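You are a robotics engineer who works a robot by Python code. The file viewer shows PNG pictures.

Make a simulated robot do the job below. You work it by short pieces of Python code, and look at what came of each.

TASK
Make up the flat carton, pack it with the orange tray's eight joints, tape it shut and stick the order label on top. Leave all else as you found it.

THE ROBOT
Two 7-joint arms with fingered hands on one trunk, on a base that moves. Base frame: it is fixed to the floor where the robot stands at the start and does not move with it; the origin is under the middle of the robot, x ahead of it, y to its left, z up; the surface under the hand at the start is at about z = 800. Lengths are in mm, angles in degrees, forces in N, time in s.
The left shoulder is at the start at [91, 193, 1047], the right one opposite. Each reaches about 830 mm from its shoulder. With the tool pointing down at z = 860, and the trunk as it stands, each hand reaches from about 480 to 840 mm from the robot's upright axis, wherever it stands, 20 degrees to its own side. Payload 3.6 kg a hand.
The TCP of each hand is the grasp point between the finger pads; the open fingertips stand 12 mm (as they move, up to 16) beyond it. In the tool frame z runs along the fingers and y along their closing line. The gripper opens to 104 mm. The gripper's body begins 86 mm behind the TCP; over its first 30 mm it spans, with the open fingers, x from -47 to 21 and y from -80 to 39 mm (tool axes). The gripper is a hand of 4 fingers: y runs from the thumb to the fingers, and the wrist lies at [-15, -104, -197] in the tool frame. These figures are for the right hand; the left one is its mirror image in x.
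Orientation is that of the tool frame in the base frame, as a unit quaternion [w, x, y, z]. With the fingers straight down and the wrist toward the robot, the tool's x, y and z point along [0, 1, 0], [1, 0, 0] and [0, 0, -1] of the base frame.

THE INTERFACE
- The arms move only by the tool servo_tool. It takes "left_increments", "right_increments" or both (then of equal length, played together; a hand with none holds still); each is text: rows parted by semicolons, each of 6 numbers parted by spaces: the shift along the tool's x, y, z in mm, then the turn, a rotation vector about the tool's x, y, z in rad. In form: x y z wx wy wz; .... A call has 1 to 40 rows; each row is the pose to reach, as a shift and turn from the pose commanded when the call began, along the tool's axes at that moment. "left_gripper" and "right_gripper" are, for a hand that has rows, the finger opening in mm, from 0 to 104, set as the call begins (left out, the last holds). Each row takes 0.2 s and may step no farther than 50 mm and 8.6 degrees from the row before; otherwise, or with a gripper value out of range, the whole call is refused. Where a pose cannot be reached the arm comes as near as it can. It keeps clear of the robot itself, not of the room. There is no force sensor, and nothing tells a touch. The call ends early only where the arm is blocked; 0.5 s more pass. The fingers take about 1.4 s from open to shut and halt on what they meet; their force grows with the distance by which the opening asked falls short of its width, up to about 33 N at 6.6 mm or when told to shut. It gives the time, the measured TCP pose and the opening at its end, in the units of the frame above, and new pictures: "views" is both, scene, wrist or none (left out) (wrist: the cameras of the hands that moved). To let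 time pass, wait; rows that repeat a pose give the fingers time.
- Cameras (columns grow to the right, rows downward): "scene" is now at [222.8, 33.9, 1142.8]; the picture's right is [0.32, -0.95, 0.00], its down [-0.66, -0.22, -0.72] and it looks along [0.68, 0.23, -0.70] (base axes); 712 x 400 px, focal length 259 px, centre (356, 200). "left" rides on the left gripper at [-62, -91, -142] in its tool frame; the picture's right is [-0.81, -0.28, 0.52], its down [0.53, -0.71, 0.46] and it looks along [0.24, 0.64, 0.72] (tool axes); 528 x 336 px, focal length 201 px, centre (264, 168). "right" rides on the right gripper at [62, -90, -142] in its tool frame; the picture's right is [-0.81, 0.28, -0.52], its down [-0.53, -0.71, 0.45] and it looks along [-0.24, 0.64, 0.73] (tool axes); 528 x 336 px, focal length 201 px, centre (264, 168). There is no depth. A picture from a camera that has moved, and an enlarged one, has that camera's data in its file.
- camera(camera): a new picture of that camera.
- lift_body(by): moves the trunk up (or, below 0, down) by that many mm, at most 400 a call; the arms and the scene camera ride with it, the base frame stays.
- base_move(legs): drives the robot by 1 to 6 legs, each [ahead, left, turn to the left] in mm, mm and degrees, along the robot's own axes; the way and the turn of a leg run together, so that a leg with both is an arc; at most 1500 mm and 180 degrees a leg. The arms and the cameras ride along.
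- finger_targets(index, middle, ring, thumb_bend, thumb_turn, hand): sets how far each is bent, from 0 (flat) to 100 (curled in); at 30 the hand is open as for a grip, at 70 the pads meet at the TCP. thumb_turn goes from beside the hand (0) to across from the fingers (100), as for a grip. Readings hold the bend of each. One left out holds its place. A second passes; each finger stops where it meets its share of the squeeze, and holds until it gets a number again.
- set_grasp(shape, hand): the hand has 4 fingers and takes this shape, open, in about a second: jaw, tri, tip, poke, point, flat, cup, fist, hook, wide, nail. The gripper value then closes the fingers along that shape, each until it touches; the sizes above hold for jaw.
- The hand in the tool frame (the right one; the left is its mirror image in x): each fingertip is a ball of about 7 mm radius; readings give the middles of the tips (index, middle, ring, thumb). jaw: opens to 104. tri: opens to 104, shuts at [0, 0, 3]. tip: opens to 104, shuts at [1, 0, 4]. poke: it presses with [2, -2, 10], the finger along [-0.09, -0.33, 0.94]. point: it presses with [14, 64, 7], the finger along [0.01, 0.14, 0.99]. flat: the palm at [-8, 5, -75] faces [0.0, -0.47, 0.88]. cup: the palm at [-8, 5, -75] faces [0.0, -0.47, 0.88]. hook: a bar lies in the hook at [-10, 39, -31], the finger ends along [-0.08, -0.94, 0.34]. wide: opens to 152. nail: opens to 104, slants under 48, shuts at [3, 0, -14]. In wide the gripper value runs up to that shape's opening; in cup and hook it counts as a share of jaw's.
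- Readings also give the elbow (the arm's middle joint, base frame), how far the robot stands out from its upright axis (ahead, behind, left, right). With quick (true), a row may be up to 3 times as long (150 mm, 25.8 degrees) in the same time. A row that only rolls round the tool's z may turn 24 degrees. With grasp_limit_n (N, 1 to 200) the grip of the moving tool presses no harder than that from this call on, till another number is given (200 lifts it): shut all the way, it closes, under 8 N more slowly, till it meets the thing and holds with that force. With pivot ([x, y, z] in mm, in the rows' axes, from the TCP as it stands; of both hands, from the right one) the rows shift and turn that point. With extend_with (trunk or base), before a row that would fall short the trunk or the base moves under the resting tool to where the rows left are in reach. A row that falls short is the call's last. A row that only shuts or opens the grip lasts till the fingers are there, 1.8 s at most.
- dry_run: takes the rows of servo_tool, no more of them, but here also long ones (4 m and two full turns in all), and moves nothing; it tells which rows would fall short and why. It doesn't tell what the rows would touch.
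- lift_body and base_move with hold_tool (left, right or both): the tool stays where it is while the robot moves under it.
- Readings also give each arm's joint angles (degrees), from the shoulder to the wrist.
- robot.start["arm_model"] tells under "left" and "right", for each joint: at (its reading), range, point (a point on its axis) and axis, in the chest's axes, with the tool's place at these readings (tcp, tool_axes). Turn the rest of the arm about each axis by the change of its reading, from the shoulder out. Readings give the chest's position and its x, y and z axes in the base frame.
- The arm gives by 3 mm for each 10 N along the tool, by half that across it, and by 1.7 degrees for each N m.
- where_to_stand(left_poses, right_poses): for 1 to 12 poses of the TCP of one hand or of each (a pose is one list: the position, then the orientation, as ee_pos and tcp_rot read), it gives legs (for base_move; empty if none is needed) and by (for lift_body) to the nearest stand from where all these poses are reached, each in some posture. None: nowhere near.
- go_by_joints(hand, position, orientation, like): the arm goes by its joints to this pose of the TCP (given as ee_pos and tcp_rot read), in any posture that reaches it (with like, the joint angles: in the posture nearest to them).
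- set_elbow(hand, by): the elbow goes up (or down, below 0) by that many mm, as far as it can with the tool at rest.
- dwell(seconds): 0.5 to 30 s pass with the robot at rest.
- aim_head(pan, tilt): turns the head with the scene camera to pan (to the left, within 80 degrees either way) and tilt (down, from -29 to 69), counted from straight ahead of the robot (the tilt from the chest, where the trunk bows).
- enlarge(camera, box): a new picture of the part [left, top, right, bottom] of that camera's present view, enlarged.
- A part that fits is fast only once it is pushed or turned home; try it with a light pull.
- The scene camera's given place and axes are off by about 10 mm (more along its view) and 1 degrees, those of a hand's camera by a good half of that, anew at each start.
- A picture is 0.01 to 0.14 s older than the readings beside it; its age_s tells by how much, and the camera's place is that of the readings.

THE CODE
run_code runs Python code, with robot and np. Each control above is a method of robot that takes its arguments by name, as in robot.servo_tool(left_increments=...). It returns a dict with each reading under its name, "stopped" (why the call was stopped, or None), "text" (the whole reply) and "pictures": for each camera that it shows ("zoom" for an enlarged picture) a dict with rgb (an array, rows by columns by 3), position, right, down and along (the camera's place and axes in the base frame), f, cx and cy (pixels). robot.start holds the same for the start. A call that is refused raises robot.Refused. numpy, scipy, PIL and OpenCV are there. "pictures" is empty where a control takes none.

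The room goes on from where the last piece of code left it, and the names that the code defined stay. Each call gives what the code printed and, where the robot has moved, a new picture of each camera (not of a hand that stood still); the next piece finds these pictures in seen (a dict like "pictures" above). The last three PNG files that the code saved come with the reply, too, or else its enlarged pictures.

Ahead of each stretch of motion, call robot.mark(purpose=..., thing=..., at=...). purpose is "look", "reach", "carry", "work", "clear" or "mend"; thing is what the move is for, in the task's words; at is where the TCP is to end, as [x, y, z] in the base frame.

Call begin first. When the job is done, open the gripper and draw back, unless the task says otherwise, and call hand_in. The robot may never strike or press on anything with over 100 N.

Request:
begin()

```text
The code runs in /workdir/runs/start0.
time_s: 0.0
left_ee_pos: [434.5, 320.5, 1011.8]
left_tcp_rot: [0.0, 0.707, 0.708, -0.001]
left_grip_width: 103.9
left_shape: jaw
left_bend: [30.0, 30.0, 30.0, 30.0, 97.0]
left_fingertips: [[-5.9, 57.1, 3.3], [11.2, 58.7, 4.3], [27.5, 60.1, 0.1], [0.2, -58.9, 2.3]]
left_joint angles: [87.0, 71.1, -7.3, 126.6, 79.5, -107.0, 38.6]
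left_elbow: [189.6, 488.5, 1002.7]
right_ee_pos: [548.9, -135.7, 1090.8]
right_tcp_rot: [0.001, 0.707, 0.707, 0.001]
right_grip_width: 103.6
right_shape: jaw
right_bend: [30.0, 30.0, 30.0, 30.0, 97.0]
right_fingertips: [[6.2, 57.9, 3.5], [-10.4, 58.6, 3.8], [-27.9, 59.6, -0.3], [-0.4, -58.8, 1.8]]
right_joint angles: [133.7, 35.2, -53.6, 100.2, -111.1, 111.1, -126.5]
right_elbow: [351.0, -353.4, 1102.3]
trunk travel left (down, up): [-275.0, 261.0]
robot x, y, heading: [-2.3, 4.2, -0.1]
stands out: [625.0, 288.0, 563.0, 430.0]
chest position: [74.9, 0.7, 1058.9]
chest axes: [[0.8142, 0.0, -0.5806], [0.0, 1.0, 0.0], [0.5806, 0.0, 0.8142]]
head pan, tilt: [18.8, 44.2]
at 0 s; pictures: scene, right, left
```

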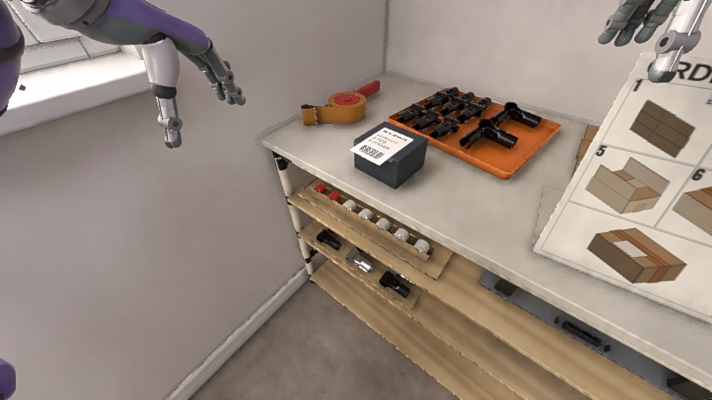

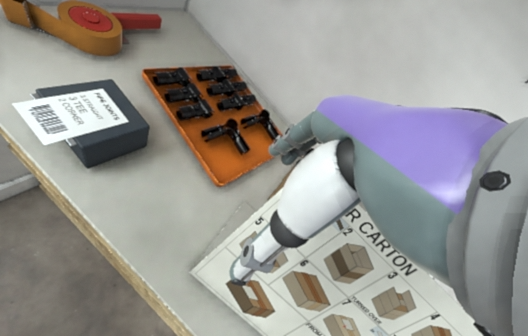

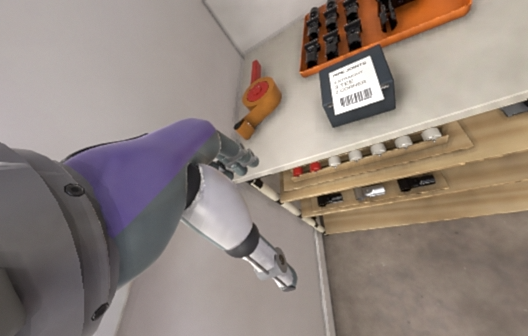

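```python
print(robot.start.keys())
print(robot.start["arm_model"])
from PIL import Image
import numpy as np
def save(p,name,scale=1):
    im=Image.fromarray(p['rgb'].astype(np.uint8))
    if scale!=1: im=im.resize((int(im.width*scale),int(im.height*scale)),Image.LANCZOS)
    im.save(name)
robot.mark(purpose="look",thing="carton and instructions",at=[548.9,-135.7,1090.8])
r=robot.aim_head(pan=-25,tilt=35)
print(r['text'])
P1=r['pictures']['scene']
save(P1,'a.png',2)
```

```text
dict_keys(['stopped', 'text', 'time_s', 'left_ee_pos', 'left_tcp_rot', 'left_grip_width', 'left_shape', 'left_bend', 'left_fingertips', 'left_joint angles', 'left_elbow', 'right_ee_pos', 'right_tcp_rot', 'right_grip_width', 'right_shape', 'right_bend', 'right_fingertips', 'right_joint angles', 'right_elbow', 'trunk travel left (down, up)', 'robot x, y, heading', 'stands out', 'chest position', 'chest axes', 'head pan, tilt', 'pictures', 'arm_model'])
{'left': {'at': [86.97, 71.07, -7.34, 126.58, 79.5, -106.99, 38.64], 'range': [[-66.0, 170.0], [-23.0, 147.0], [-147.0, 147.0], [2.0, 144.0], [-164.0, 164.0], [-115.0, 115.0], [-172.0, 172.0]], 'point': [[20.0, 124.6, 0.0], [20.0, 192.6, 0.0], [50.3, 281.1, -1.6], [126.1, 486.5, 23.3], [131.8, 452.9, 113.8], [121.2, 336.0, 270.6], [173.6, 336.0, 254.0]], 'axis': [[0.0, -1.0, 0.0], [0.0529, 0.0, 0.9986], [-0.3239, -0.9459, 0.0172], [0.9301, -0.3217, -0.1773], [0.0539, 0.597, -0.8004], [-0.1878, -0.7812, -0.5954], [-0.9537, 0.0, 0.3008]], 'slides': [False, False, False, False, False, False, False], 'tcp': [320.8, 321.0, 170.6], 'tool_axes': [[0.0, 1.0, -0.0001], [0.8142, 0.0001, 0.5806], [0.5806, -0.0001, -0.8142]]}, 'right': {'at': [133.7, 35.19, -53.62, 100.19, -111.11, 111.15, -126.54], 'range': [[-66.0, 170.0], [-23.0, 147.0], [-147.0, 147.0], [2.0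, 144.0], [-164.0, 164.0], [-115.0, 115.0], [-172.0, 172.0]], 'point': [[20.0, -124.6, 0.0], [20.0, -192.6, 0.0], [75.3, -246.5, 52.8], [202.2, -353.2, 198.0], [202.4, -297.3, 276.8], [167.6, -150.5, 401.7], [220.1, -150.5, 385.2]], 'axis': [[0.0, -1.0, 0.0], [0.6908, 0.0, -0.723], [0.5909, -0.5762, 0.5646], [-0.8033, -0.4847, 0.346], [-0.1776, 0.7496, 0.6376], [-0.241, 0.5951, -0.7667], [0.954, -0.0001, -0.3]], 'slides': [False, False, False, False, False, False, False], 'tcp': [367.3, -135.5, 301.9], 'tool_axes': [[-0.0001, 1.0, -0.0004], [0.8137, 0.0003, 0.5813], [0.5813, -0.0003, -0.8137]]}}
time_s: 1.5
left_ee_pos: [434.5, 320.5, 1011.8]
left_tcp_rot: [0.0, 0.707, 0.708, -0.001]
left_grip_width: 103.9
left_shape: jaw
left_bend: [30.0, 30.0, 30.0, 30.0, 97.0]
left_fingertips: [[-5.9, 57.1, 3.3], [11.2, 58.7, 4.3], [27.5, 60.1, 0.1], [0.2, -58.9, 2.3]]
left_joint angles: [87.0, 71.1, -7.3, 126.6, 79.5, -107.0, 38.6]
left_elbow: [189.6, 488.5, 1002.7]
right_ee_pos: [548.9, -135.7, 1090.8]
right_tcp_rot: [0.001, 0.707, 0.707, 0.001]
right_grip_width: 103.6
right_shape: jaw
right_bend: [30.0, 30.0, 30.0, 30.0, 97.0]
right_fingertips: [[6.2, 57.9, 3.5], [-10.4, 58.6, 3.8], [-27.9, 59.6, -0.3], [-0.4, -58.8, 1.8]]
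right_joint angles: [133.7, 35.2, -53.6, 100.2, -111.1, 111.1, -126.5]
right_elbow: [351.0, -353.4, 1102.3]
trunk travel left (down, up): [-275.0, 261.0]
robot x, y, heading: [-2.3, 4.2, -0.1]
stands out: [625.0, 288.0, 563.0, 430.0]
chest position: [74.9, 0.7, 1058.9]
chest axes: [[0.8142, 0.0, -0.5806], [0.0, 1.0, 0.0], [0.5806, 0.0, 0.8142]]
head pan, tilt: [-25.0, 35.1]
at 2 s; pictures: scene, a.png
```

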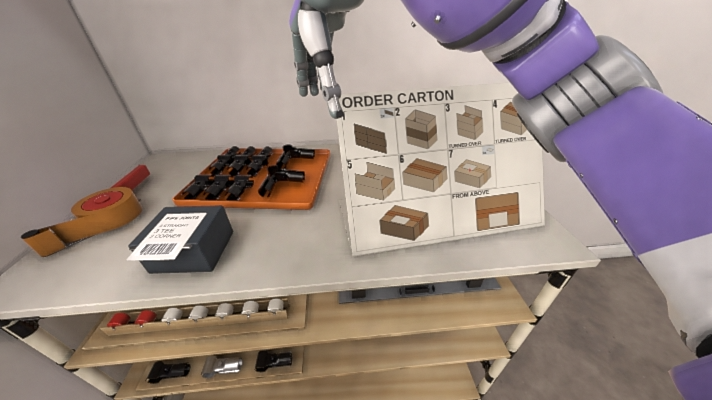

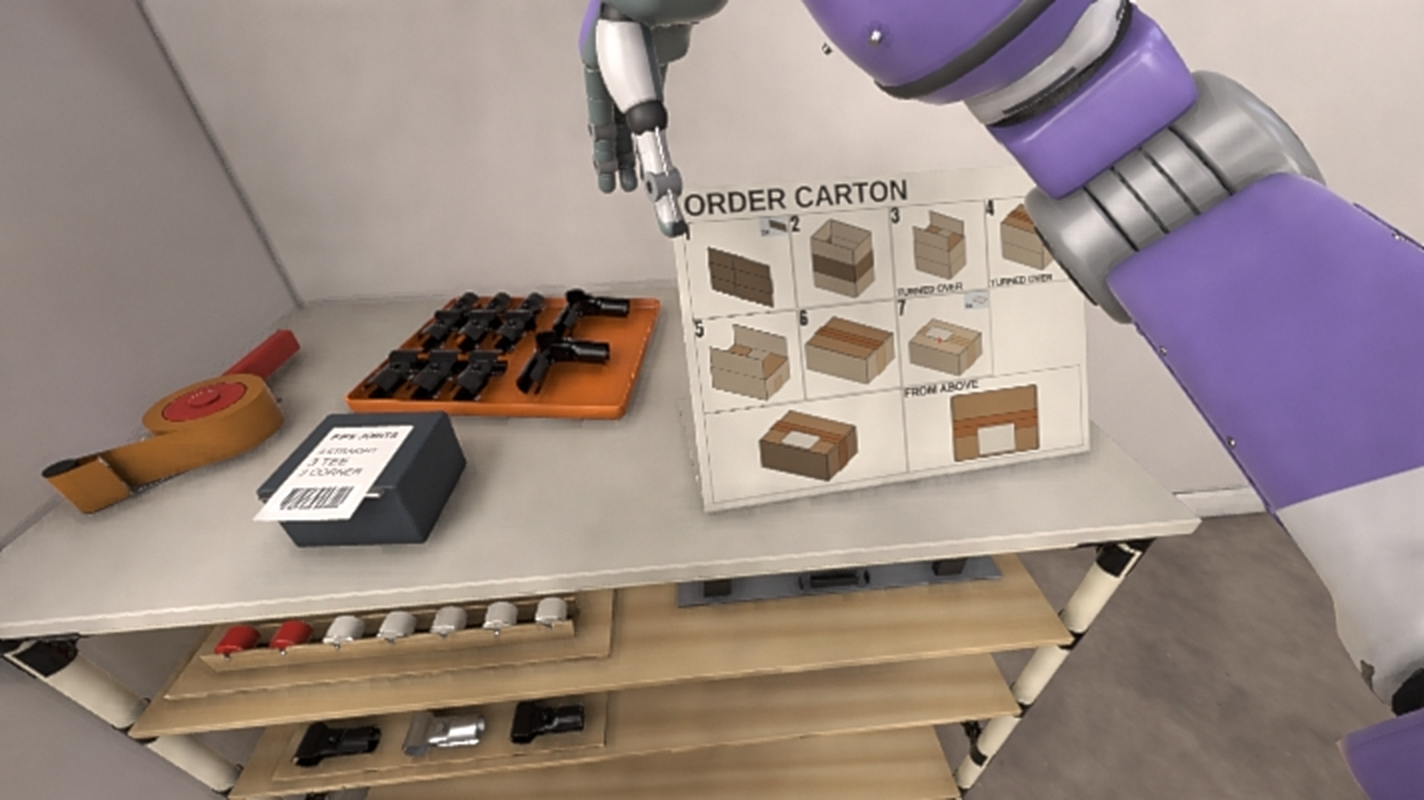

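```python
r=robot.enlarge(camera='scene',box=[335,80,555,260]); save(r['pictures']['zoom'],'a.png',1.5)
print(r['pictures']['zoom']['rgb'].shape)
r=robot.enlarge(camera='scene',box=[335,100,455,205]); save(r['pictures']['zoom'],'b.png',1.5)
r=robot.enlarge(camera='scene',box=[430,100,550,240]); save(r['pictures']['zoom'],'c.png',1.5)
```

```text
(400, 712, 3)
at 2 s; pictures: a.png, b.png, c.png
```

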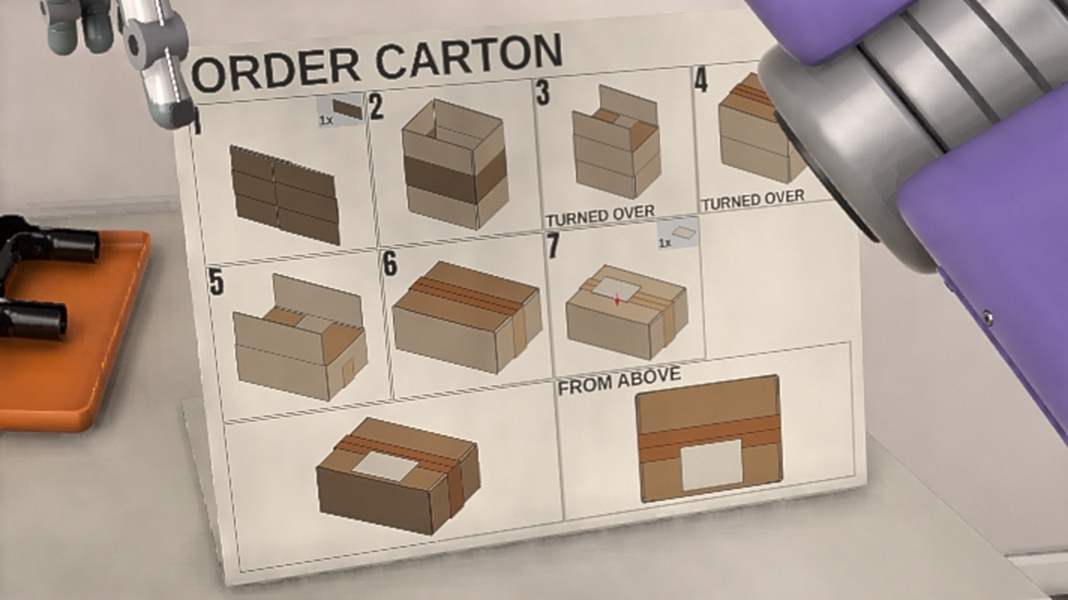

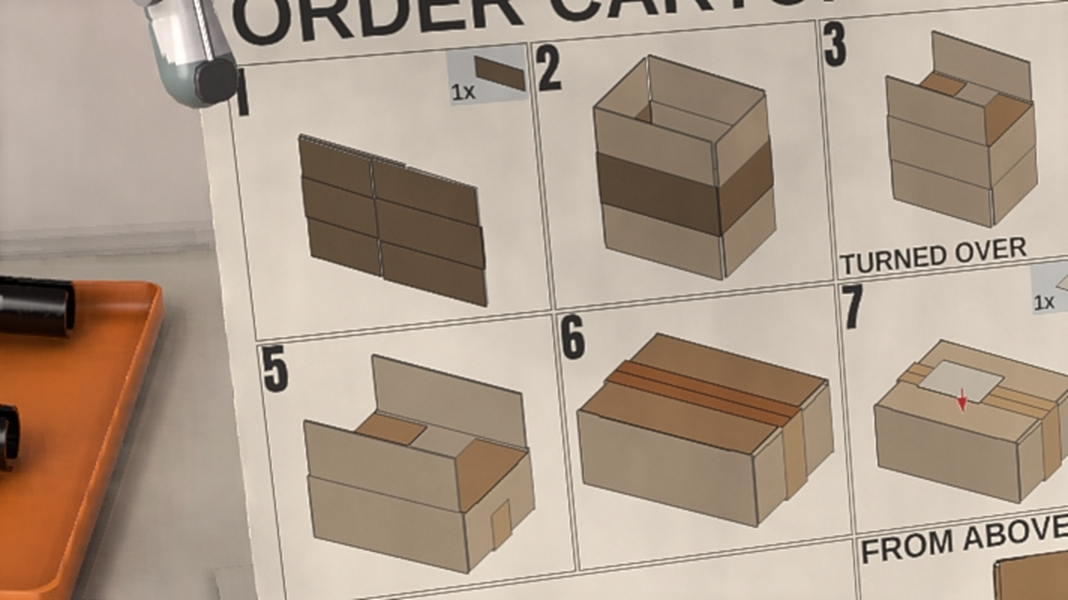

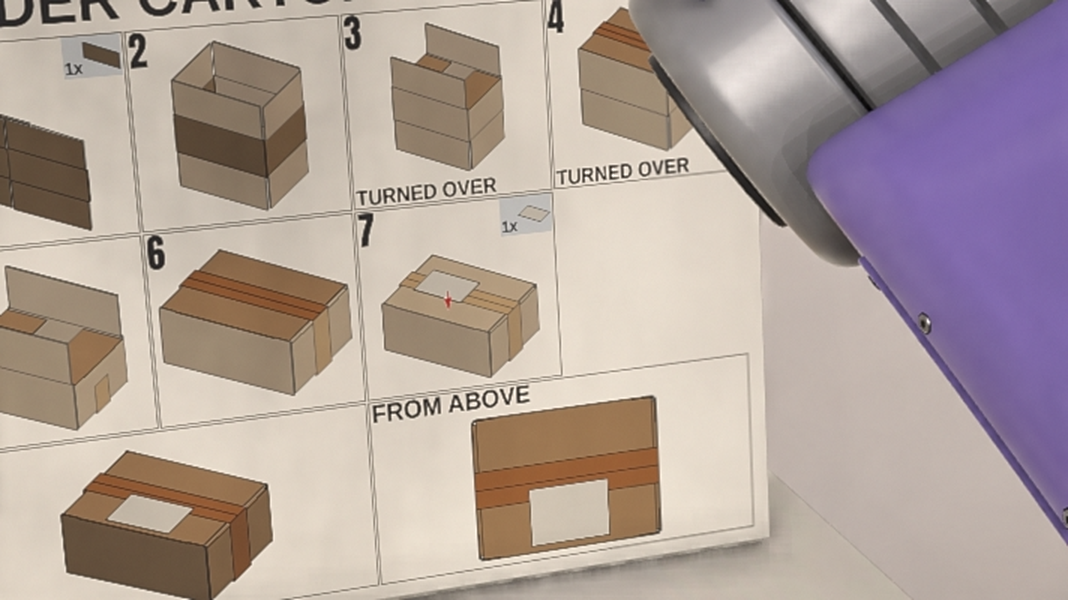

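```python
S0=robot.start['pictures']
save({'rgb':S0['scene']['rgb'][40:300,480:712]},'a.png',4)
r=robot.enlarge(camera='right',box=[180,110,400,250]); save(r['pictures']['zoom'],'b.png',2)
r=robot.enlarge(camera='scene',box=[0,130,340,320]); save(r['pictures']['zoom'],'c.png',2)
```

```text
at 2 s; pictures: a.png, b.png, c.png
```

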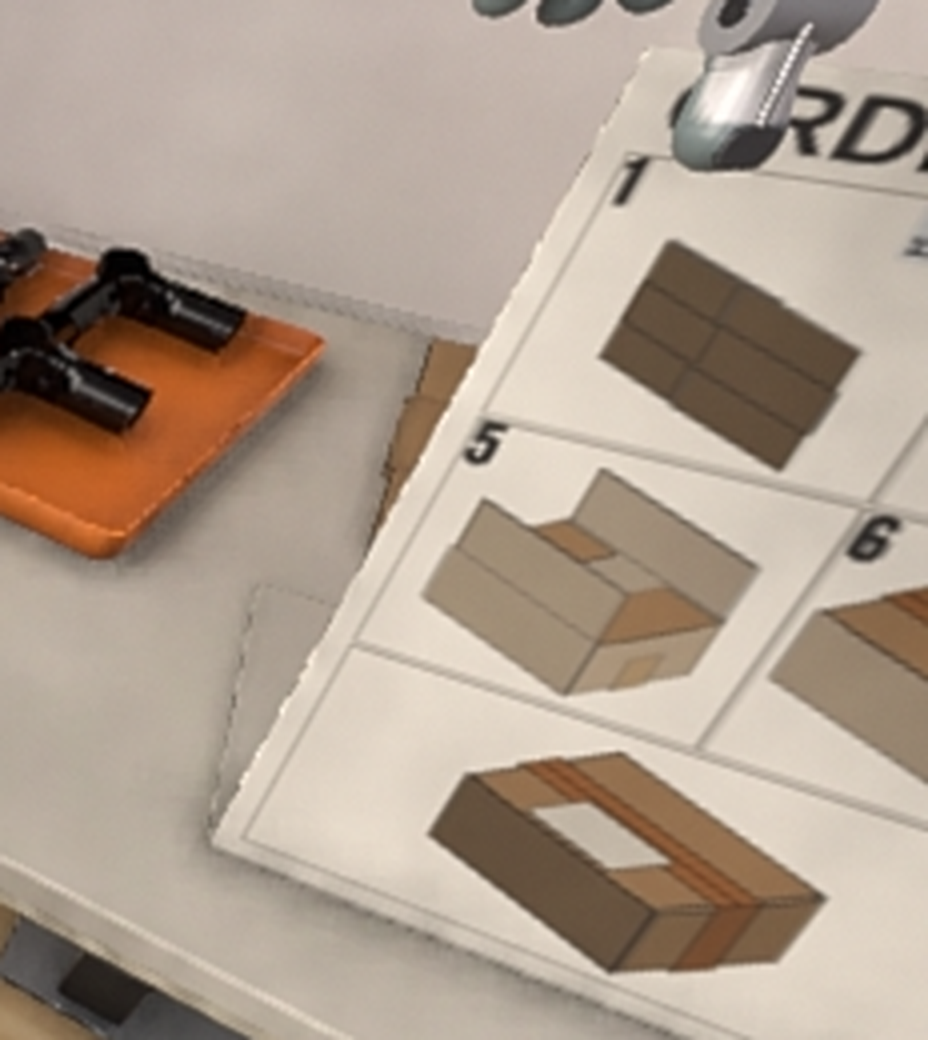

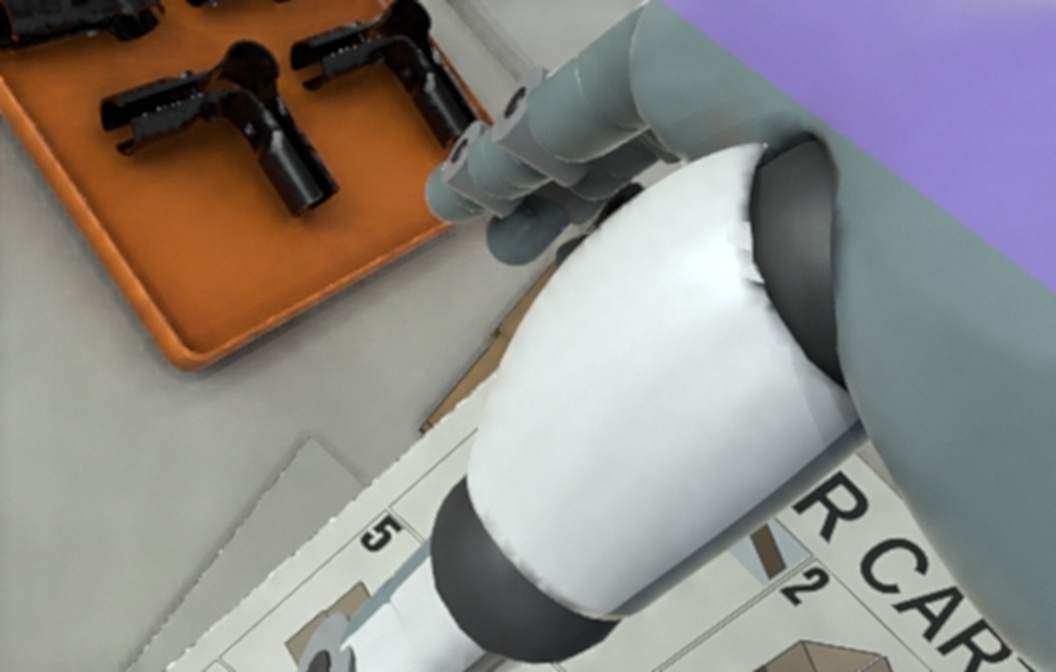

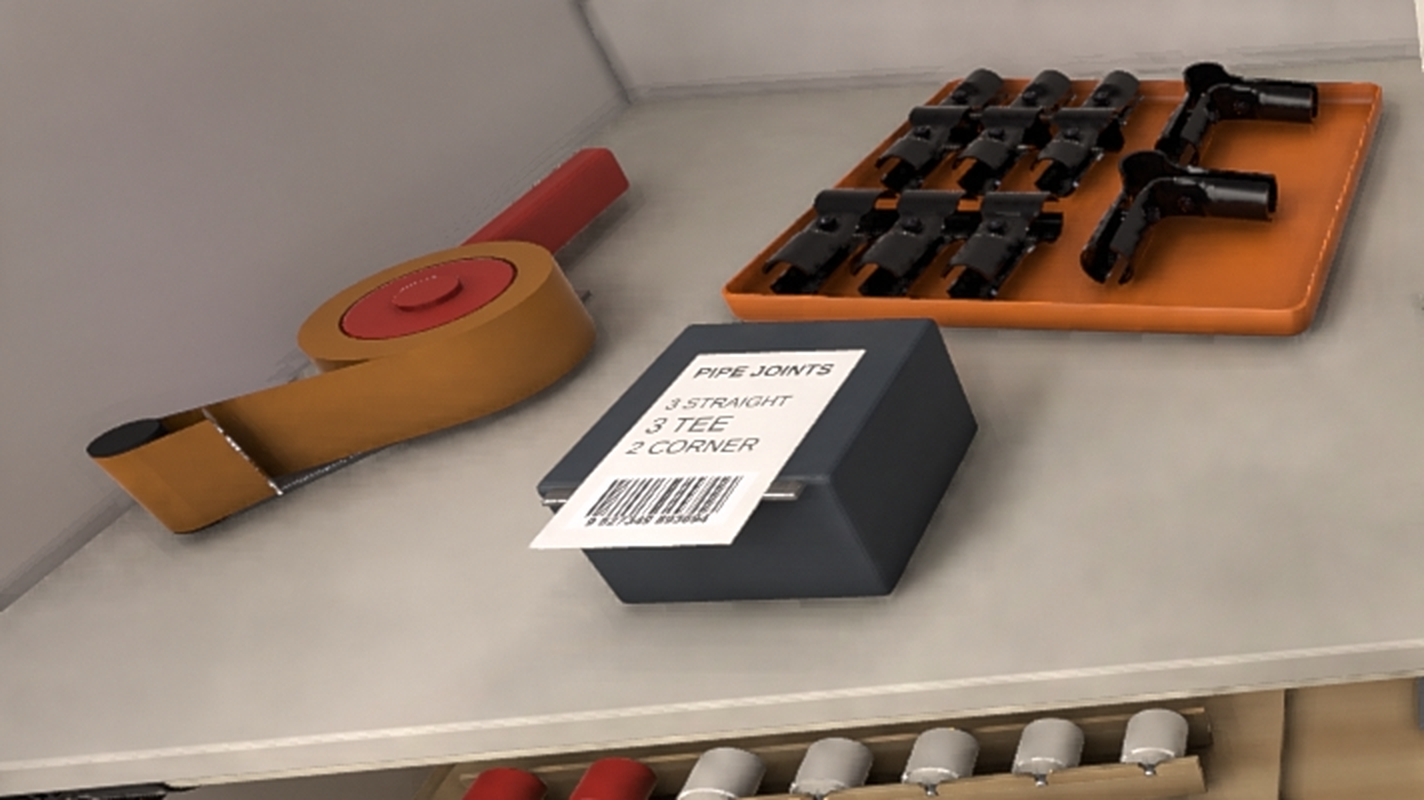

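```python
from scipy.spatial.transform import Rotation as Rot
from scipy.spatial.transform import Slerp
np.set_printoptions(precision=1,suppress=True,linewidth=160)
def ray(p,u,v):
    d=np.array(p['along'])+np.array(p['right'])*(u-p['cx'])/p['f']+np.array(p['down'])*(v-p['cy'])/p['f']
    return np.array(p['position'],float),d/np.linalg.norm(d)
def onz(p,u,v,z):
    o,d=ray(p,u,v); return o+d*(z-o[2])/d[2]
def proj(p,X):
    q=np.array(X,float)-np.array(p['position']); zz=q@np.array(p['along'])
    return np.array([p['cx']+p['f']*(q@np.array(p['right']))/zz,p['cy']+p['f']*(q@np.array(p['down']))/zz])
def tri(*obs):
    A=np.zeros((3,3));b=np.zeros(3)
    for p,u,v in obs:
        o,d=ray(p,u,v);M=np.eye(3)-np.outer(d,d);A+=M;b+=M@o
    X=np.linalg.solve(A,b)
    return X,[round(float(np.linalg.norm(np.cross(X-ray(p,u,v)[0],ray(p,u,v)[1]))),1) for p,u,v in obs]
for k in ['scene','right','left']:
    print(k,{a:b for a,b in S0[k].items() if a!='rgb'})
print({a:b for a,b in P1.items() if a!='rgb'})
# tray corners etc.
print('tray front right',tri((S0['scene'],506,179),(P1,311,208),(S0['right'],220,186),(S0['left'],470,8)))
print('tray front left',tri((S0['scene'],388,120),(P1,174,203),(S0['right'],142,69),(S0['left'],301,73)))
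print('label fl',tri((S0['scene'],349,151),(P1,127,260),(S0['right'],12,103),(S0['left'],333,114)))
print('board bl',tri((S0['scene'],533,251),(P1,353,256),(S0['right'],191,272)))
for n,(u,v) in dict(fr=(599,262),fl=(0,319),bl=(151,152),frontmid=(356,289),board_bl=(353,256),board_br=(544,226),back=(335,142)).items():
    print(n,onz(P1,u,v,800))
for n,(u,v) in dict(fl=(256,139),bl=(385,73),c1=(589,125),c2=(573,175),foot=(544,186)).items():
    print(n,onz(S0['scene'],u,v,800))
```

```text
scene {'position': array([ 222.8,   33.9, 1142.8]), 'right': array([ 0.3, -0.9,  0. ]), 'down': array([-0.7, -0.2, -0.7]), 'along': array([ 0.7,  0.2, -0.7]), 'f': 259.3, 'cx': 356.0, 'cy': 200.0, 'age_s': 0.049}
right {'position': array([ 458.6,  -73.4, 1231.3]), 'right': array([ 0.3, -0.8,  0.5]), 'down': array([-0.7, -0.5, -0.5]), 'along': array([ 0.6, -0.2, -0.7]), 'f': 200.6, 'cx': 264.0, 'cy': 168.0, 'age_s': 0.038}
left {'position': array([ 345.1,  258.3, 1154.9]), 'right': array([-0.3, -0.8, -0.5]), 'down': array([-0.7,  0.5, -0.5]), 'along': array([ 0.6,  0.2, -0.7]), 'f': 200.6, 'cx': 264.0, 'cy': 168.0, 'age_s': 0.044}
{'position': array([ 227.8,  -48.4, 1159.6]), 'right': array([-0.4, -0.9,  0. ]), 'down': array([-0.5,  0.2, -0.8]), 'along': array([ 0.7, -0.3, -0.6]), 'f': 259.3, 'cx': 356.0, 'cy': 200.0, 'age_s': 0.019}
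tray front right (array([ 710.8, -137.9,  802.3]), [12.6, 19.7, 9.0, 3.2])
tray front left (array([879.2, 163.4, 805.5]), [1.3, 30.8, 26.0, 4.8])
label fl (array([620. , 183. , 863.7]), [1.1, 29.4, 22.7, 8.9])
board bl (array([ 524.2, -161.6,  810.3]), [13.5, 18.0, 5.3])
fr [ 330.7 -579.1  800. ]
fl [637.6 333.6 800. ]
bl [1223.3  227.8  800. ]
frontmid [ 464.2 -158.8  800. ]
board_bl [ 531.  -183.8  800. ]
board_br [ 437.2 -584.1  800. ]
back [1046.5 -348.6  800. ]
fl [683.8 455.1 800. ]
bl [1253.   266.9  800. ]
c1 [1034.9 -354.9  800. ]
c2 [ 775.6 -260.9  800. ]
foot [ 716.7 -197.1  800. ]
at 2 s; pictures: none, as the robot has not moved
```

```python
np.set_printoptions(precision=3,suppress=True,linewidth=160)
import cv2
from PIL import ImageDraw
def crop(p,box,name,s=6,grid=10,pts=None,lines=None):
    x0,y0,x1,y1=box
    im=Image.fromarray(p['rgb'].astype(np.uint8)).crop(box).resize((int((x1-x0)*s),int((y1-y0)*s)),Image.BICUBIC)
    d=ImageDraw.Draw(im)
    if grid:
        for x in range((x0//grid+1)*grid,x1,grid):
            d.line([((x-x0)*s,0),((x-x0)*s,8)],fill=(0,0,255)); d.text(((x-x0)*s+2,8),str(x),fill=(0,0,255))
            for y in range((y0//grid+1)*grid,y1,grid):
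                d.point([((x-x0)*s,(y-y0)*s)],fill=(0,255,255)); d.ellipse([(x-x0)*s-1,(y-y0)*s-1,(x-x0)*s+1,(y-y0)*s+1],fill=(0,255,255))
        for y in range((y0//grid+1)*grid,y1,grid):
            d.line([(0,(y-y0)*s),(8,(y-y0)*s)],fill=(0,0,255)); d.text((10,(y-y0)*s-5),str(y),fill=(0,0,255))
    if pts is not None:
        for X in pts:
            u,v=proj(p,X) if len(X)==3 else X
            u=(u-x0)*s;v=(v-y0)*s
            d.ellipse([u-4,v-4,u+4,v+4],outline=(0,255,0))
    if lines is not None:
        for L in lines:
            q=[tuple((proj(p,X)-[x0,y0])*s) for X in L]
            d.line(q,fill=(0,255,0))
    im.save(name)
def Rq(q): return Rot.from_quat([q[1],q[2],q[3],q[0]])
def tips(r,h):
    R=Rq(r[h+'_tcp_rot']).as_matrix(); return [np.array(r[h+'_ee_pos'])+R@np.array(t) for t in r[h+'_fingertips']]
st=robot.start
T=tips(st,'left')+tips(st,'right')
crop(S0['scene'],(0,0,712,400),'a.png',2,50,pts=T)
crop(P1,(0,0,712,400),'b.png',2,50,pts=T)
crop(S0['right'],(0,0,528,336),'c.png',2.5,50,pts=T[4:])
print({a:b for a,b in P1.items() if a!='rgb'})
print({a:b for a,b in S0['scene'].items() if a!='rgb'})
```

```text
{'position': array([ 227.8,  -48.4, 1159.6]), 'right': array([-0.423, -0.906,  0.   ]), 'down': array([-0.521,  0.243, -0.818]), 'along': array([ 0.741, -0.346, -0.575]), 'f': 259.3, 'cx': 356.0, 'cy': 200.0, 'age_s': 0.019}
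{'position': array([ 222.8,   33.9, 1142.8]), 'right': array([ 0.322, -0.947,  0.   ]), 'down': array([-0.66 , -0.224, -0.717]), 'along': array([ 0.679,  0.231, -0.697]), 'f': 259.3, 'cx': 356.0, 'cy': 200.0, 'age_s': 0.049}
at 2 s; pictures: a.png, b.png, c.png
```

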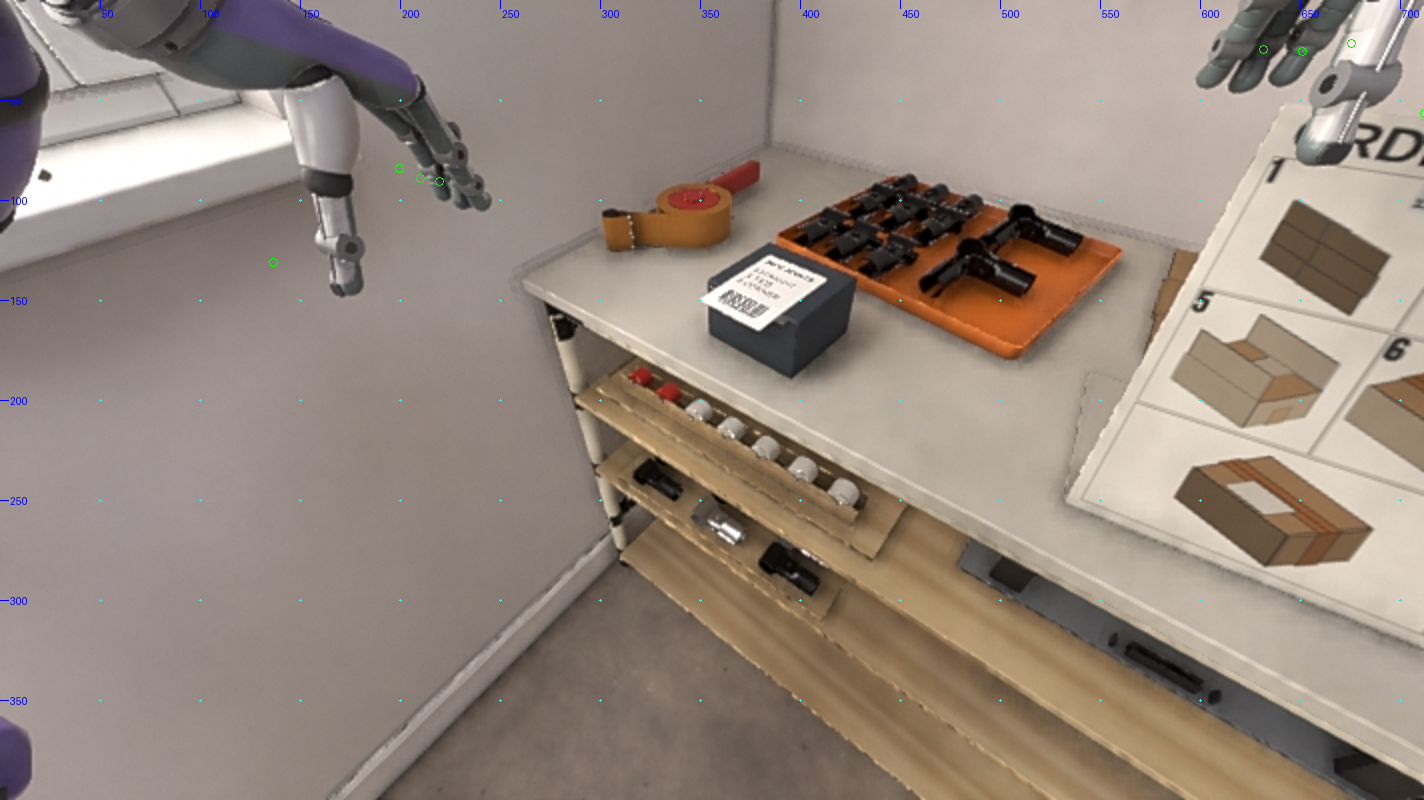

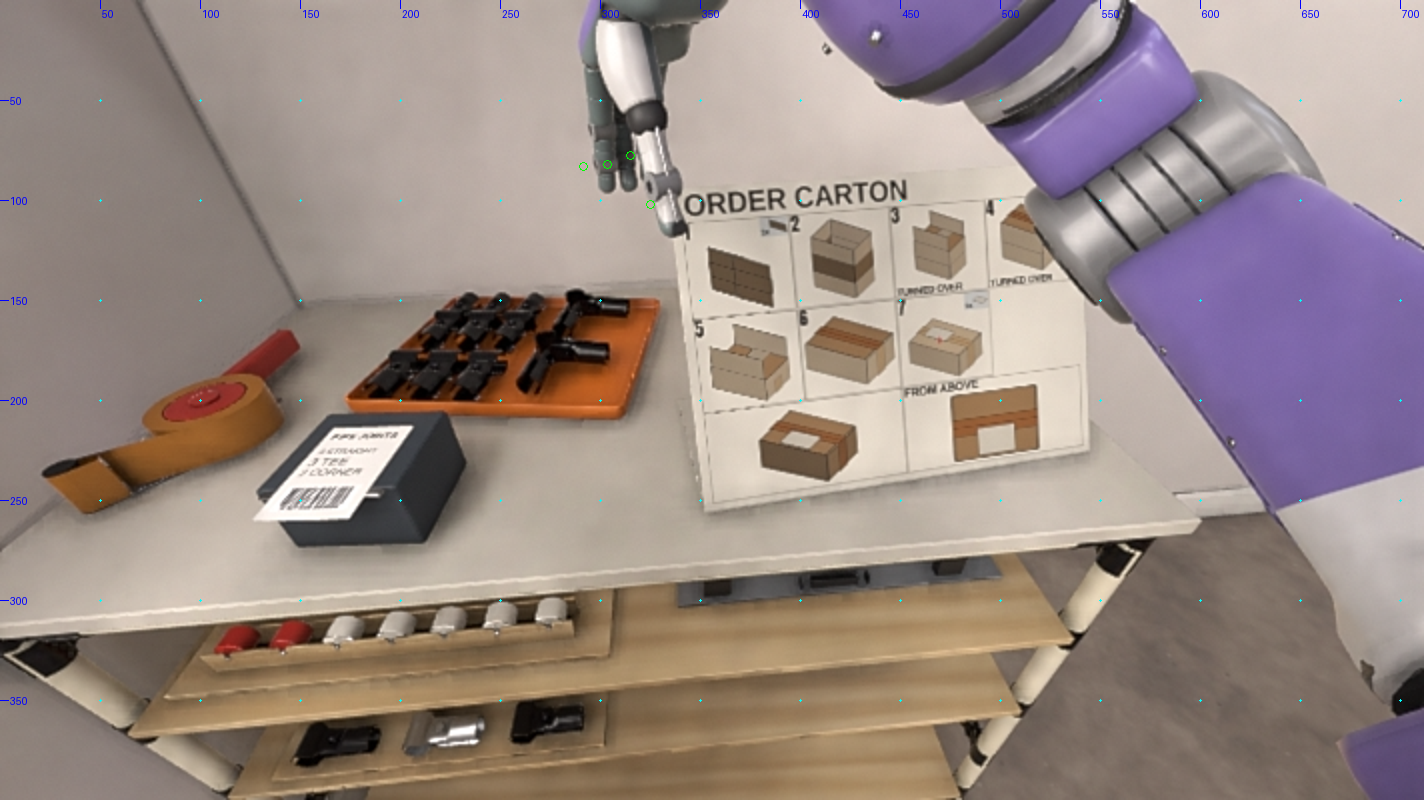

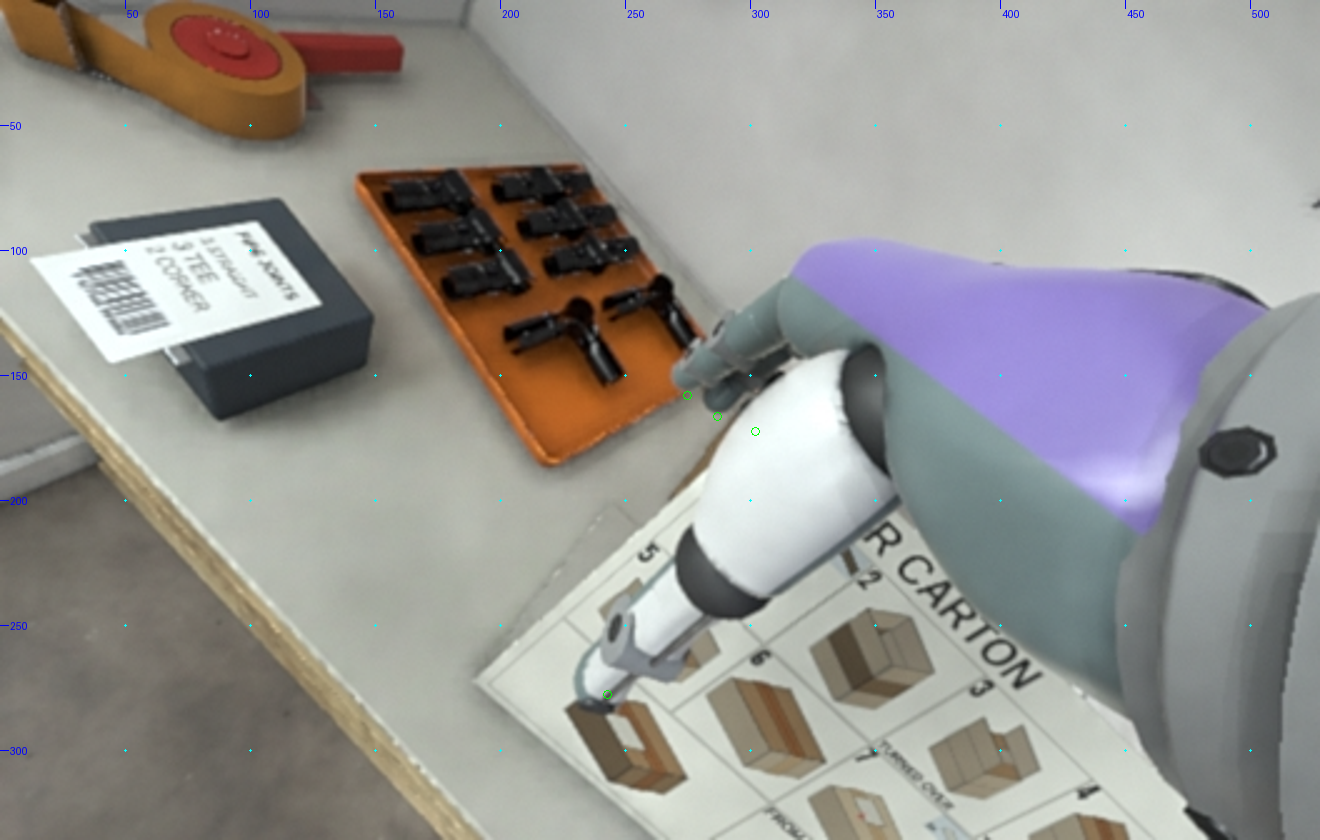

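```python
def multi(items,name):
    ims=[]
    for i,(p,box,s,g) in enumerate(items):
        crop(p,box,'/tmp/_t.png',s,g); ims.append(Image.open('/tmp/_t.png').copy())
    W=1500; x=y=0; rowh=0; pos=[]
    for im in ims:
        if x+im.width>W: x=0;y+=rowh+4;rowh=0
        pos.append((x,y)); x+=im.width+4; rowh=max(rowh,im.height)
    out=Image.new('RGB',(max(px+im.width for (px,py),im in zip(pos,ims)),y+rowh),'white')
    for q,im in zip(pos,ims): out.paste(im,q)
    out.save(name)
multi([(S0['scene'],(150,70,260,160),6,10),(S0['scene'],(590,10,700,100),6,10),(P1,(280,60,360,130),6,10),(S0['right'],(220,130,320,300),3,10),(S0['left'],(220,130,320,300),3,10)],'a.png')
multi([(S0['scene'],(290,60,570,200),5,10),(P1,(110,130,380,290),5,10)],'b.png')
multi([(S0['right'],(0,0,290,200),4,10),(S0['left'],(220,0,500,160),4,10)],'c.png')
```

```text
at 2 s; pictures: b.png, _t.png, c.png
```

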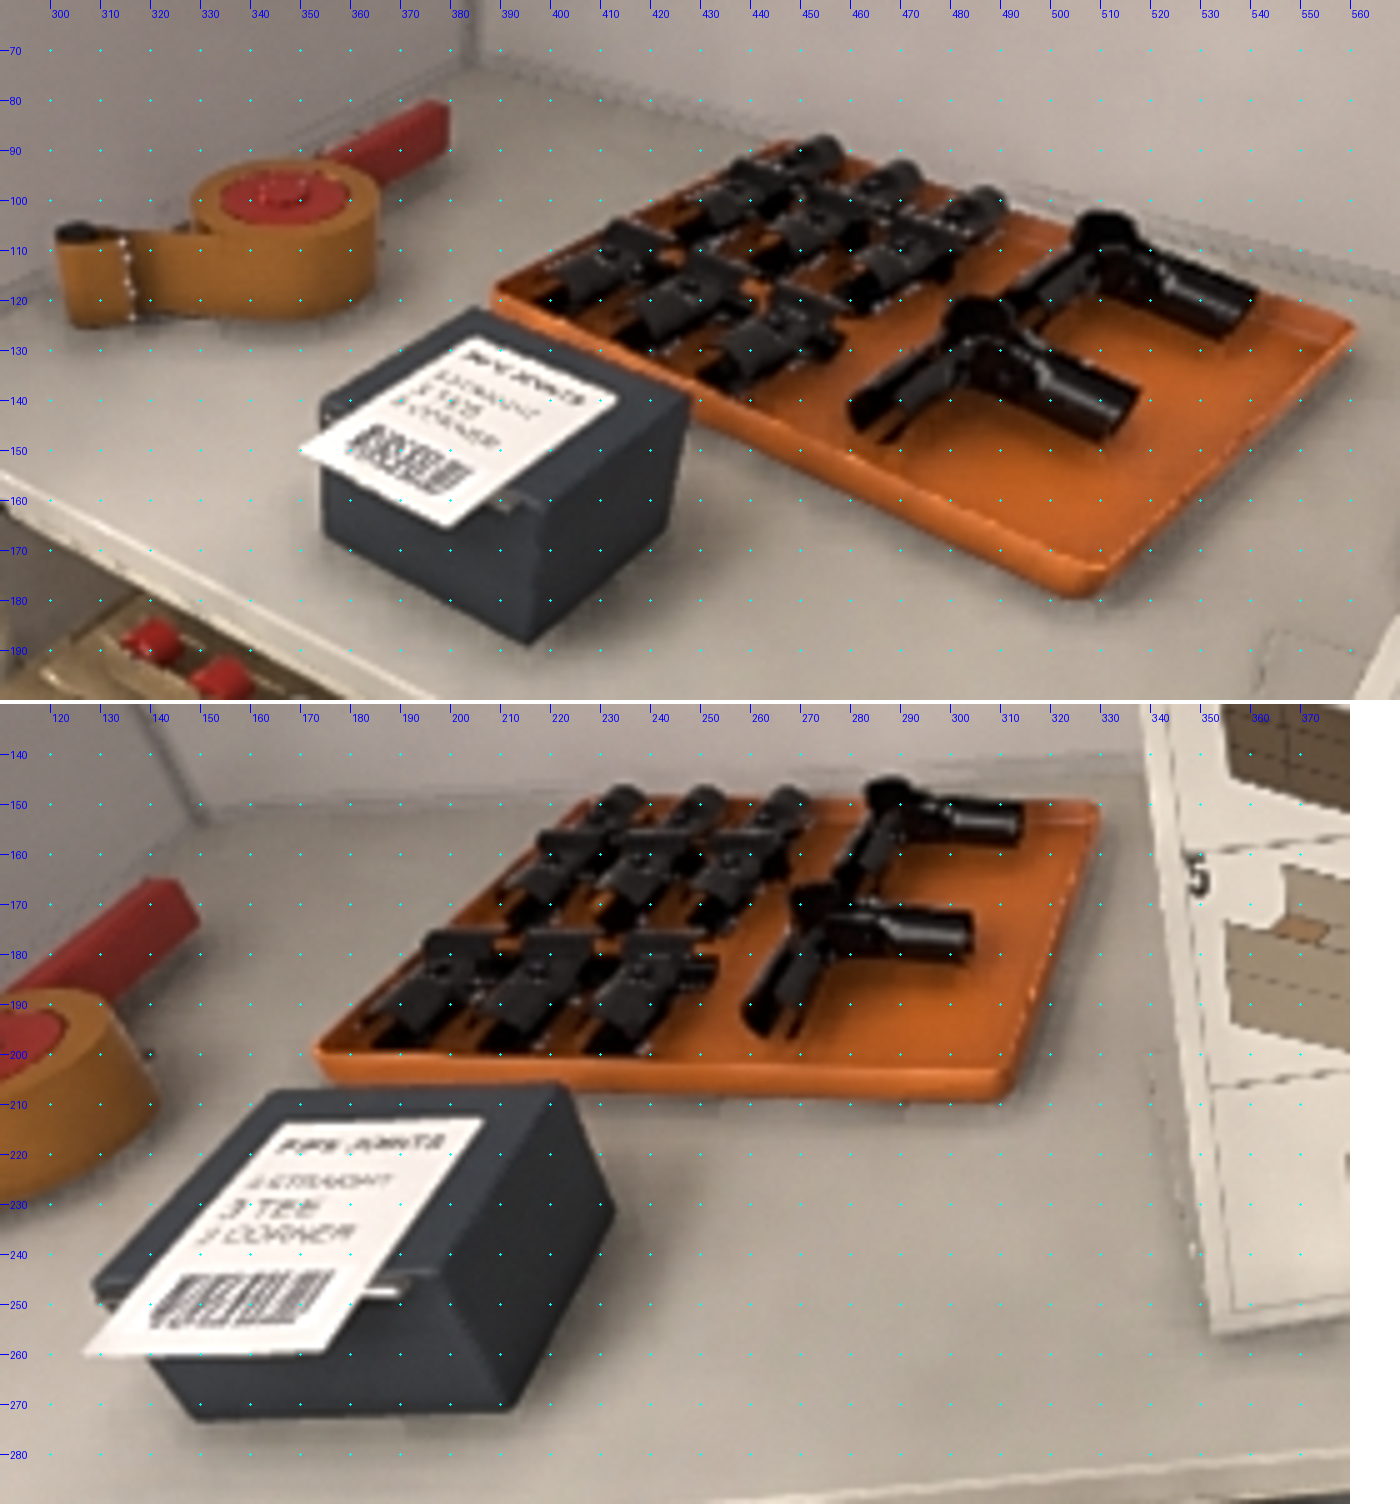

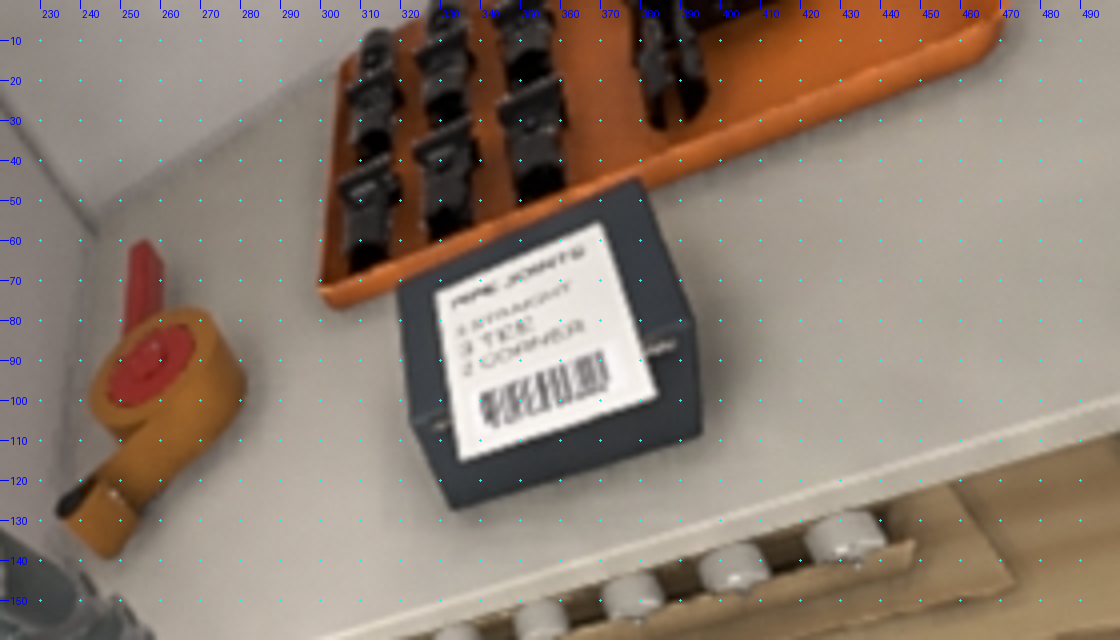

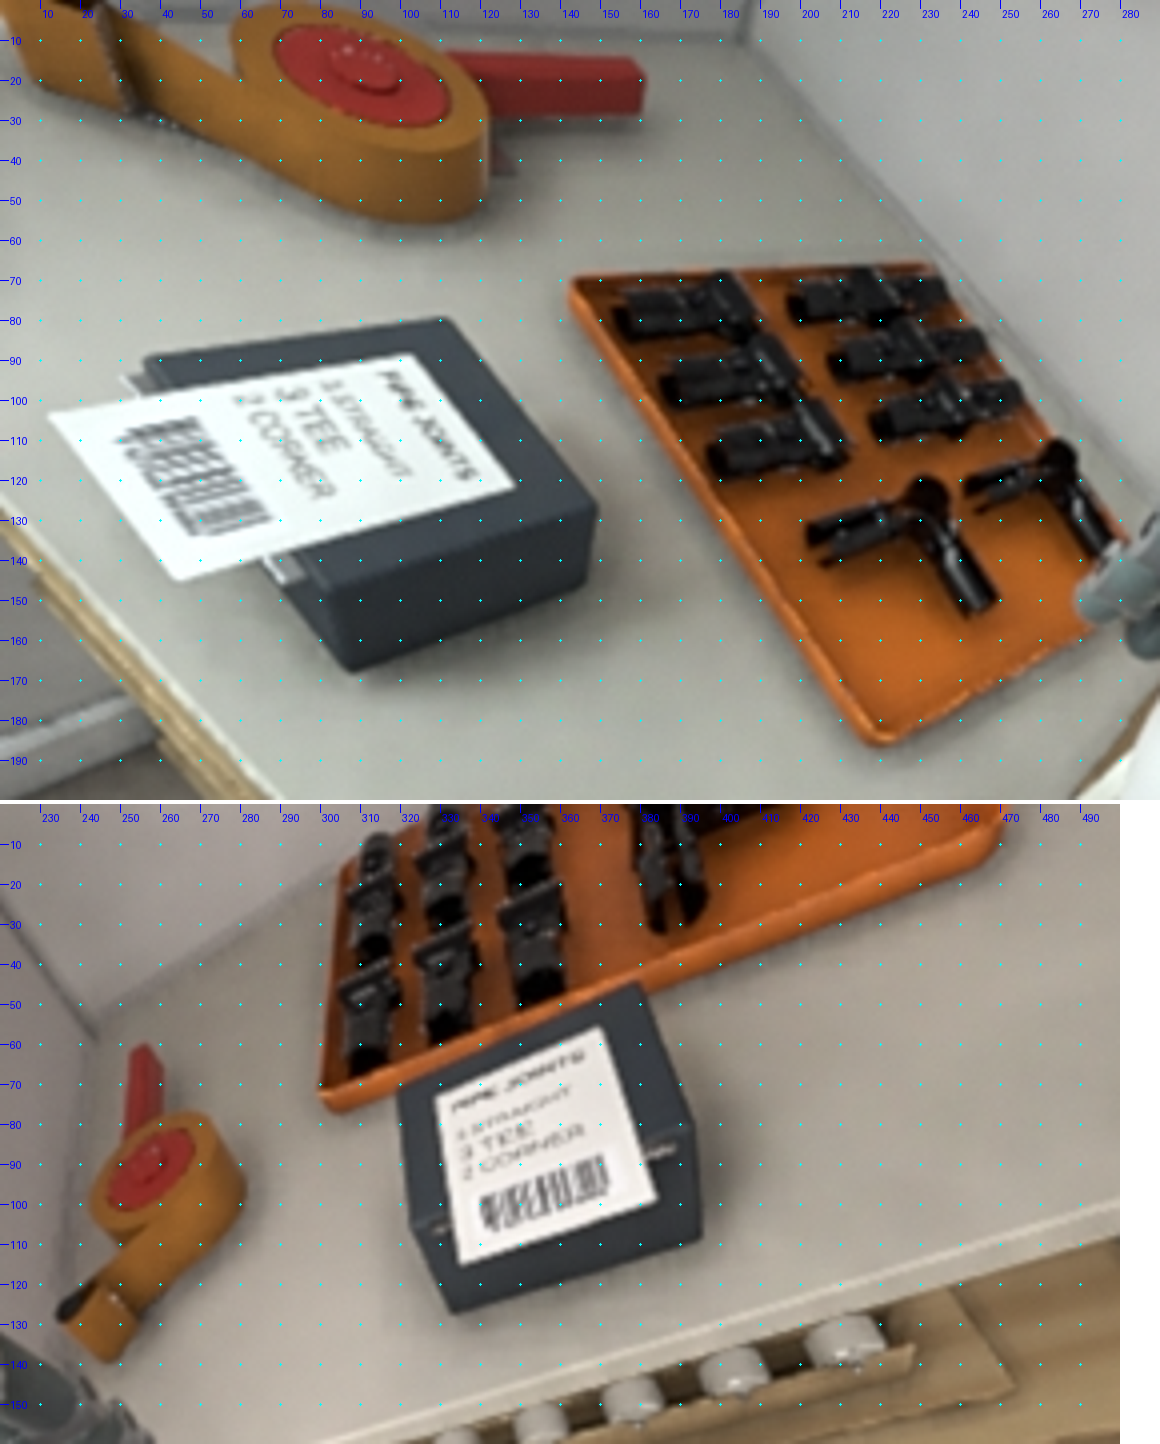

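```python
def crop(p,box,name=None,s=6,grid=10,pts=None,lines=None):
    x0,y0,x1,y1=box
    im=Image.fromarray(p['rgb'].astype(np.uint8)).crop(box).resize((int((x1-x0)*s),int((y1-y0)*s)),Image.BICUBIC)
    d=ImageDraw.Draw(im)
    if grid:
        for x in range((x0//grid+1)*grid,x1,grid):
            d.line([((x-x0)*s,0),((x-x0)*s,8)],fill=(0,0,255)); d.text(((x-x0)*s+2,8),str(x),fill=(0,0,255))
            for y in range((y0//grid+1)*grid,y1,grid):
                d.ellipse([(x-x0)*s-1,(y-y0)*s-1,(x-x0)*s+1,(y-y0)*s+1],fill=(0,255,255))
        for y in range((y0//grid+1)*grid,y1,grid):
            d.line([(0,(y-y0)*s),(8,(y-y0)*s)],fill=(0,0,255)); d.text((10,(y-y0)*s-5),str(y),fill=(0,0,255))
    if pts is not None:
        for X in pts:
            u,v=proj(p,X) if len(X)==3 else X
            u=(u-x0)*s;v=(v-y0)*s
            d.ellipse([u-4,v-4,u+4,v+4],outline=(0,255,0))
    if lines is not None:
        for L in lines:
            q=[tuple((proj(p,X)-[x0,y0])*s) for X in L]
            d.line(q,fill=(0,255,0))
    if name: im.save(name)
    return im
def multi(items,name,W=1500):
    ims=[crop(it[0],it[1],None,*it[2:]) for it in items]
    x=y=0; rowh=0; pos=[]
    for im in ims:
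        if x+im.width>W and x>0: x=0;y+=rowh+4;rowh=0
        pos.append((x,y)); x+=im.width+4; rowh=max(rowh,im.height)
    out=Image.new('RGB',(max(px+im.width for (px,py),im in zip(pos,ims)),y+rowh),'white')
    for q,im in zip(pos,ims): out.paste(im,q)
    out.save(name)
multi([(S0['scene'],(150,70,260,160),6,10),(S0['scene'],(590,10,700,100),6,10),(P1,(280,60,360,130),6,10),(S0['right'],(220,130,320,300),4,10),(S0['left'],(220,130,320,300),4,10)],'a.png')
```

```text
at 2 s; pictures: a.png
```

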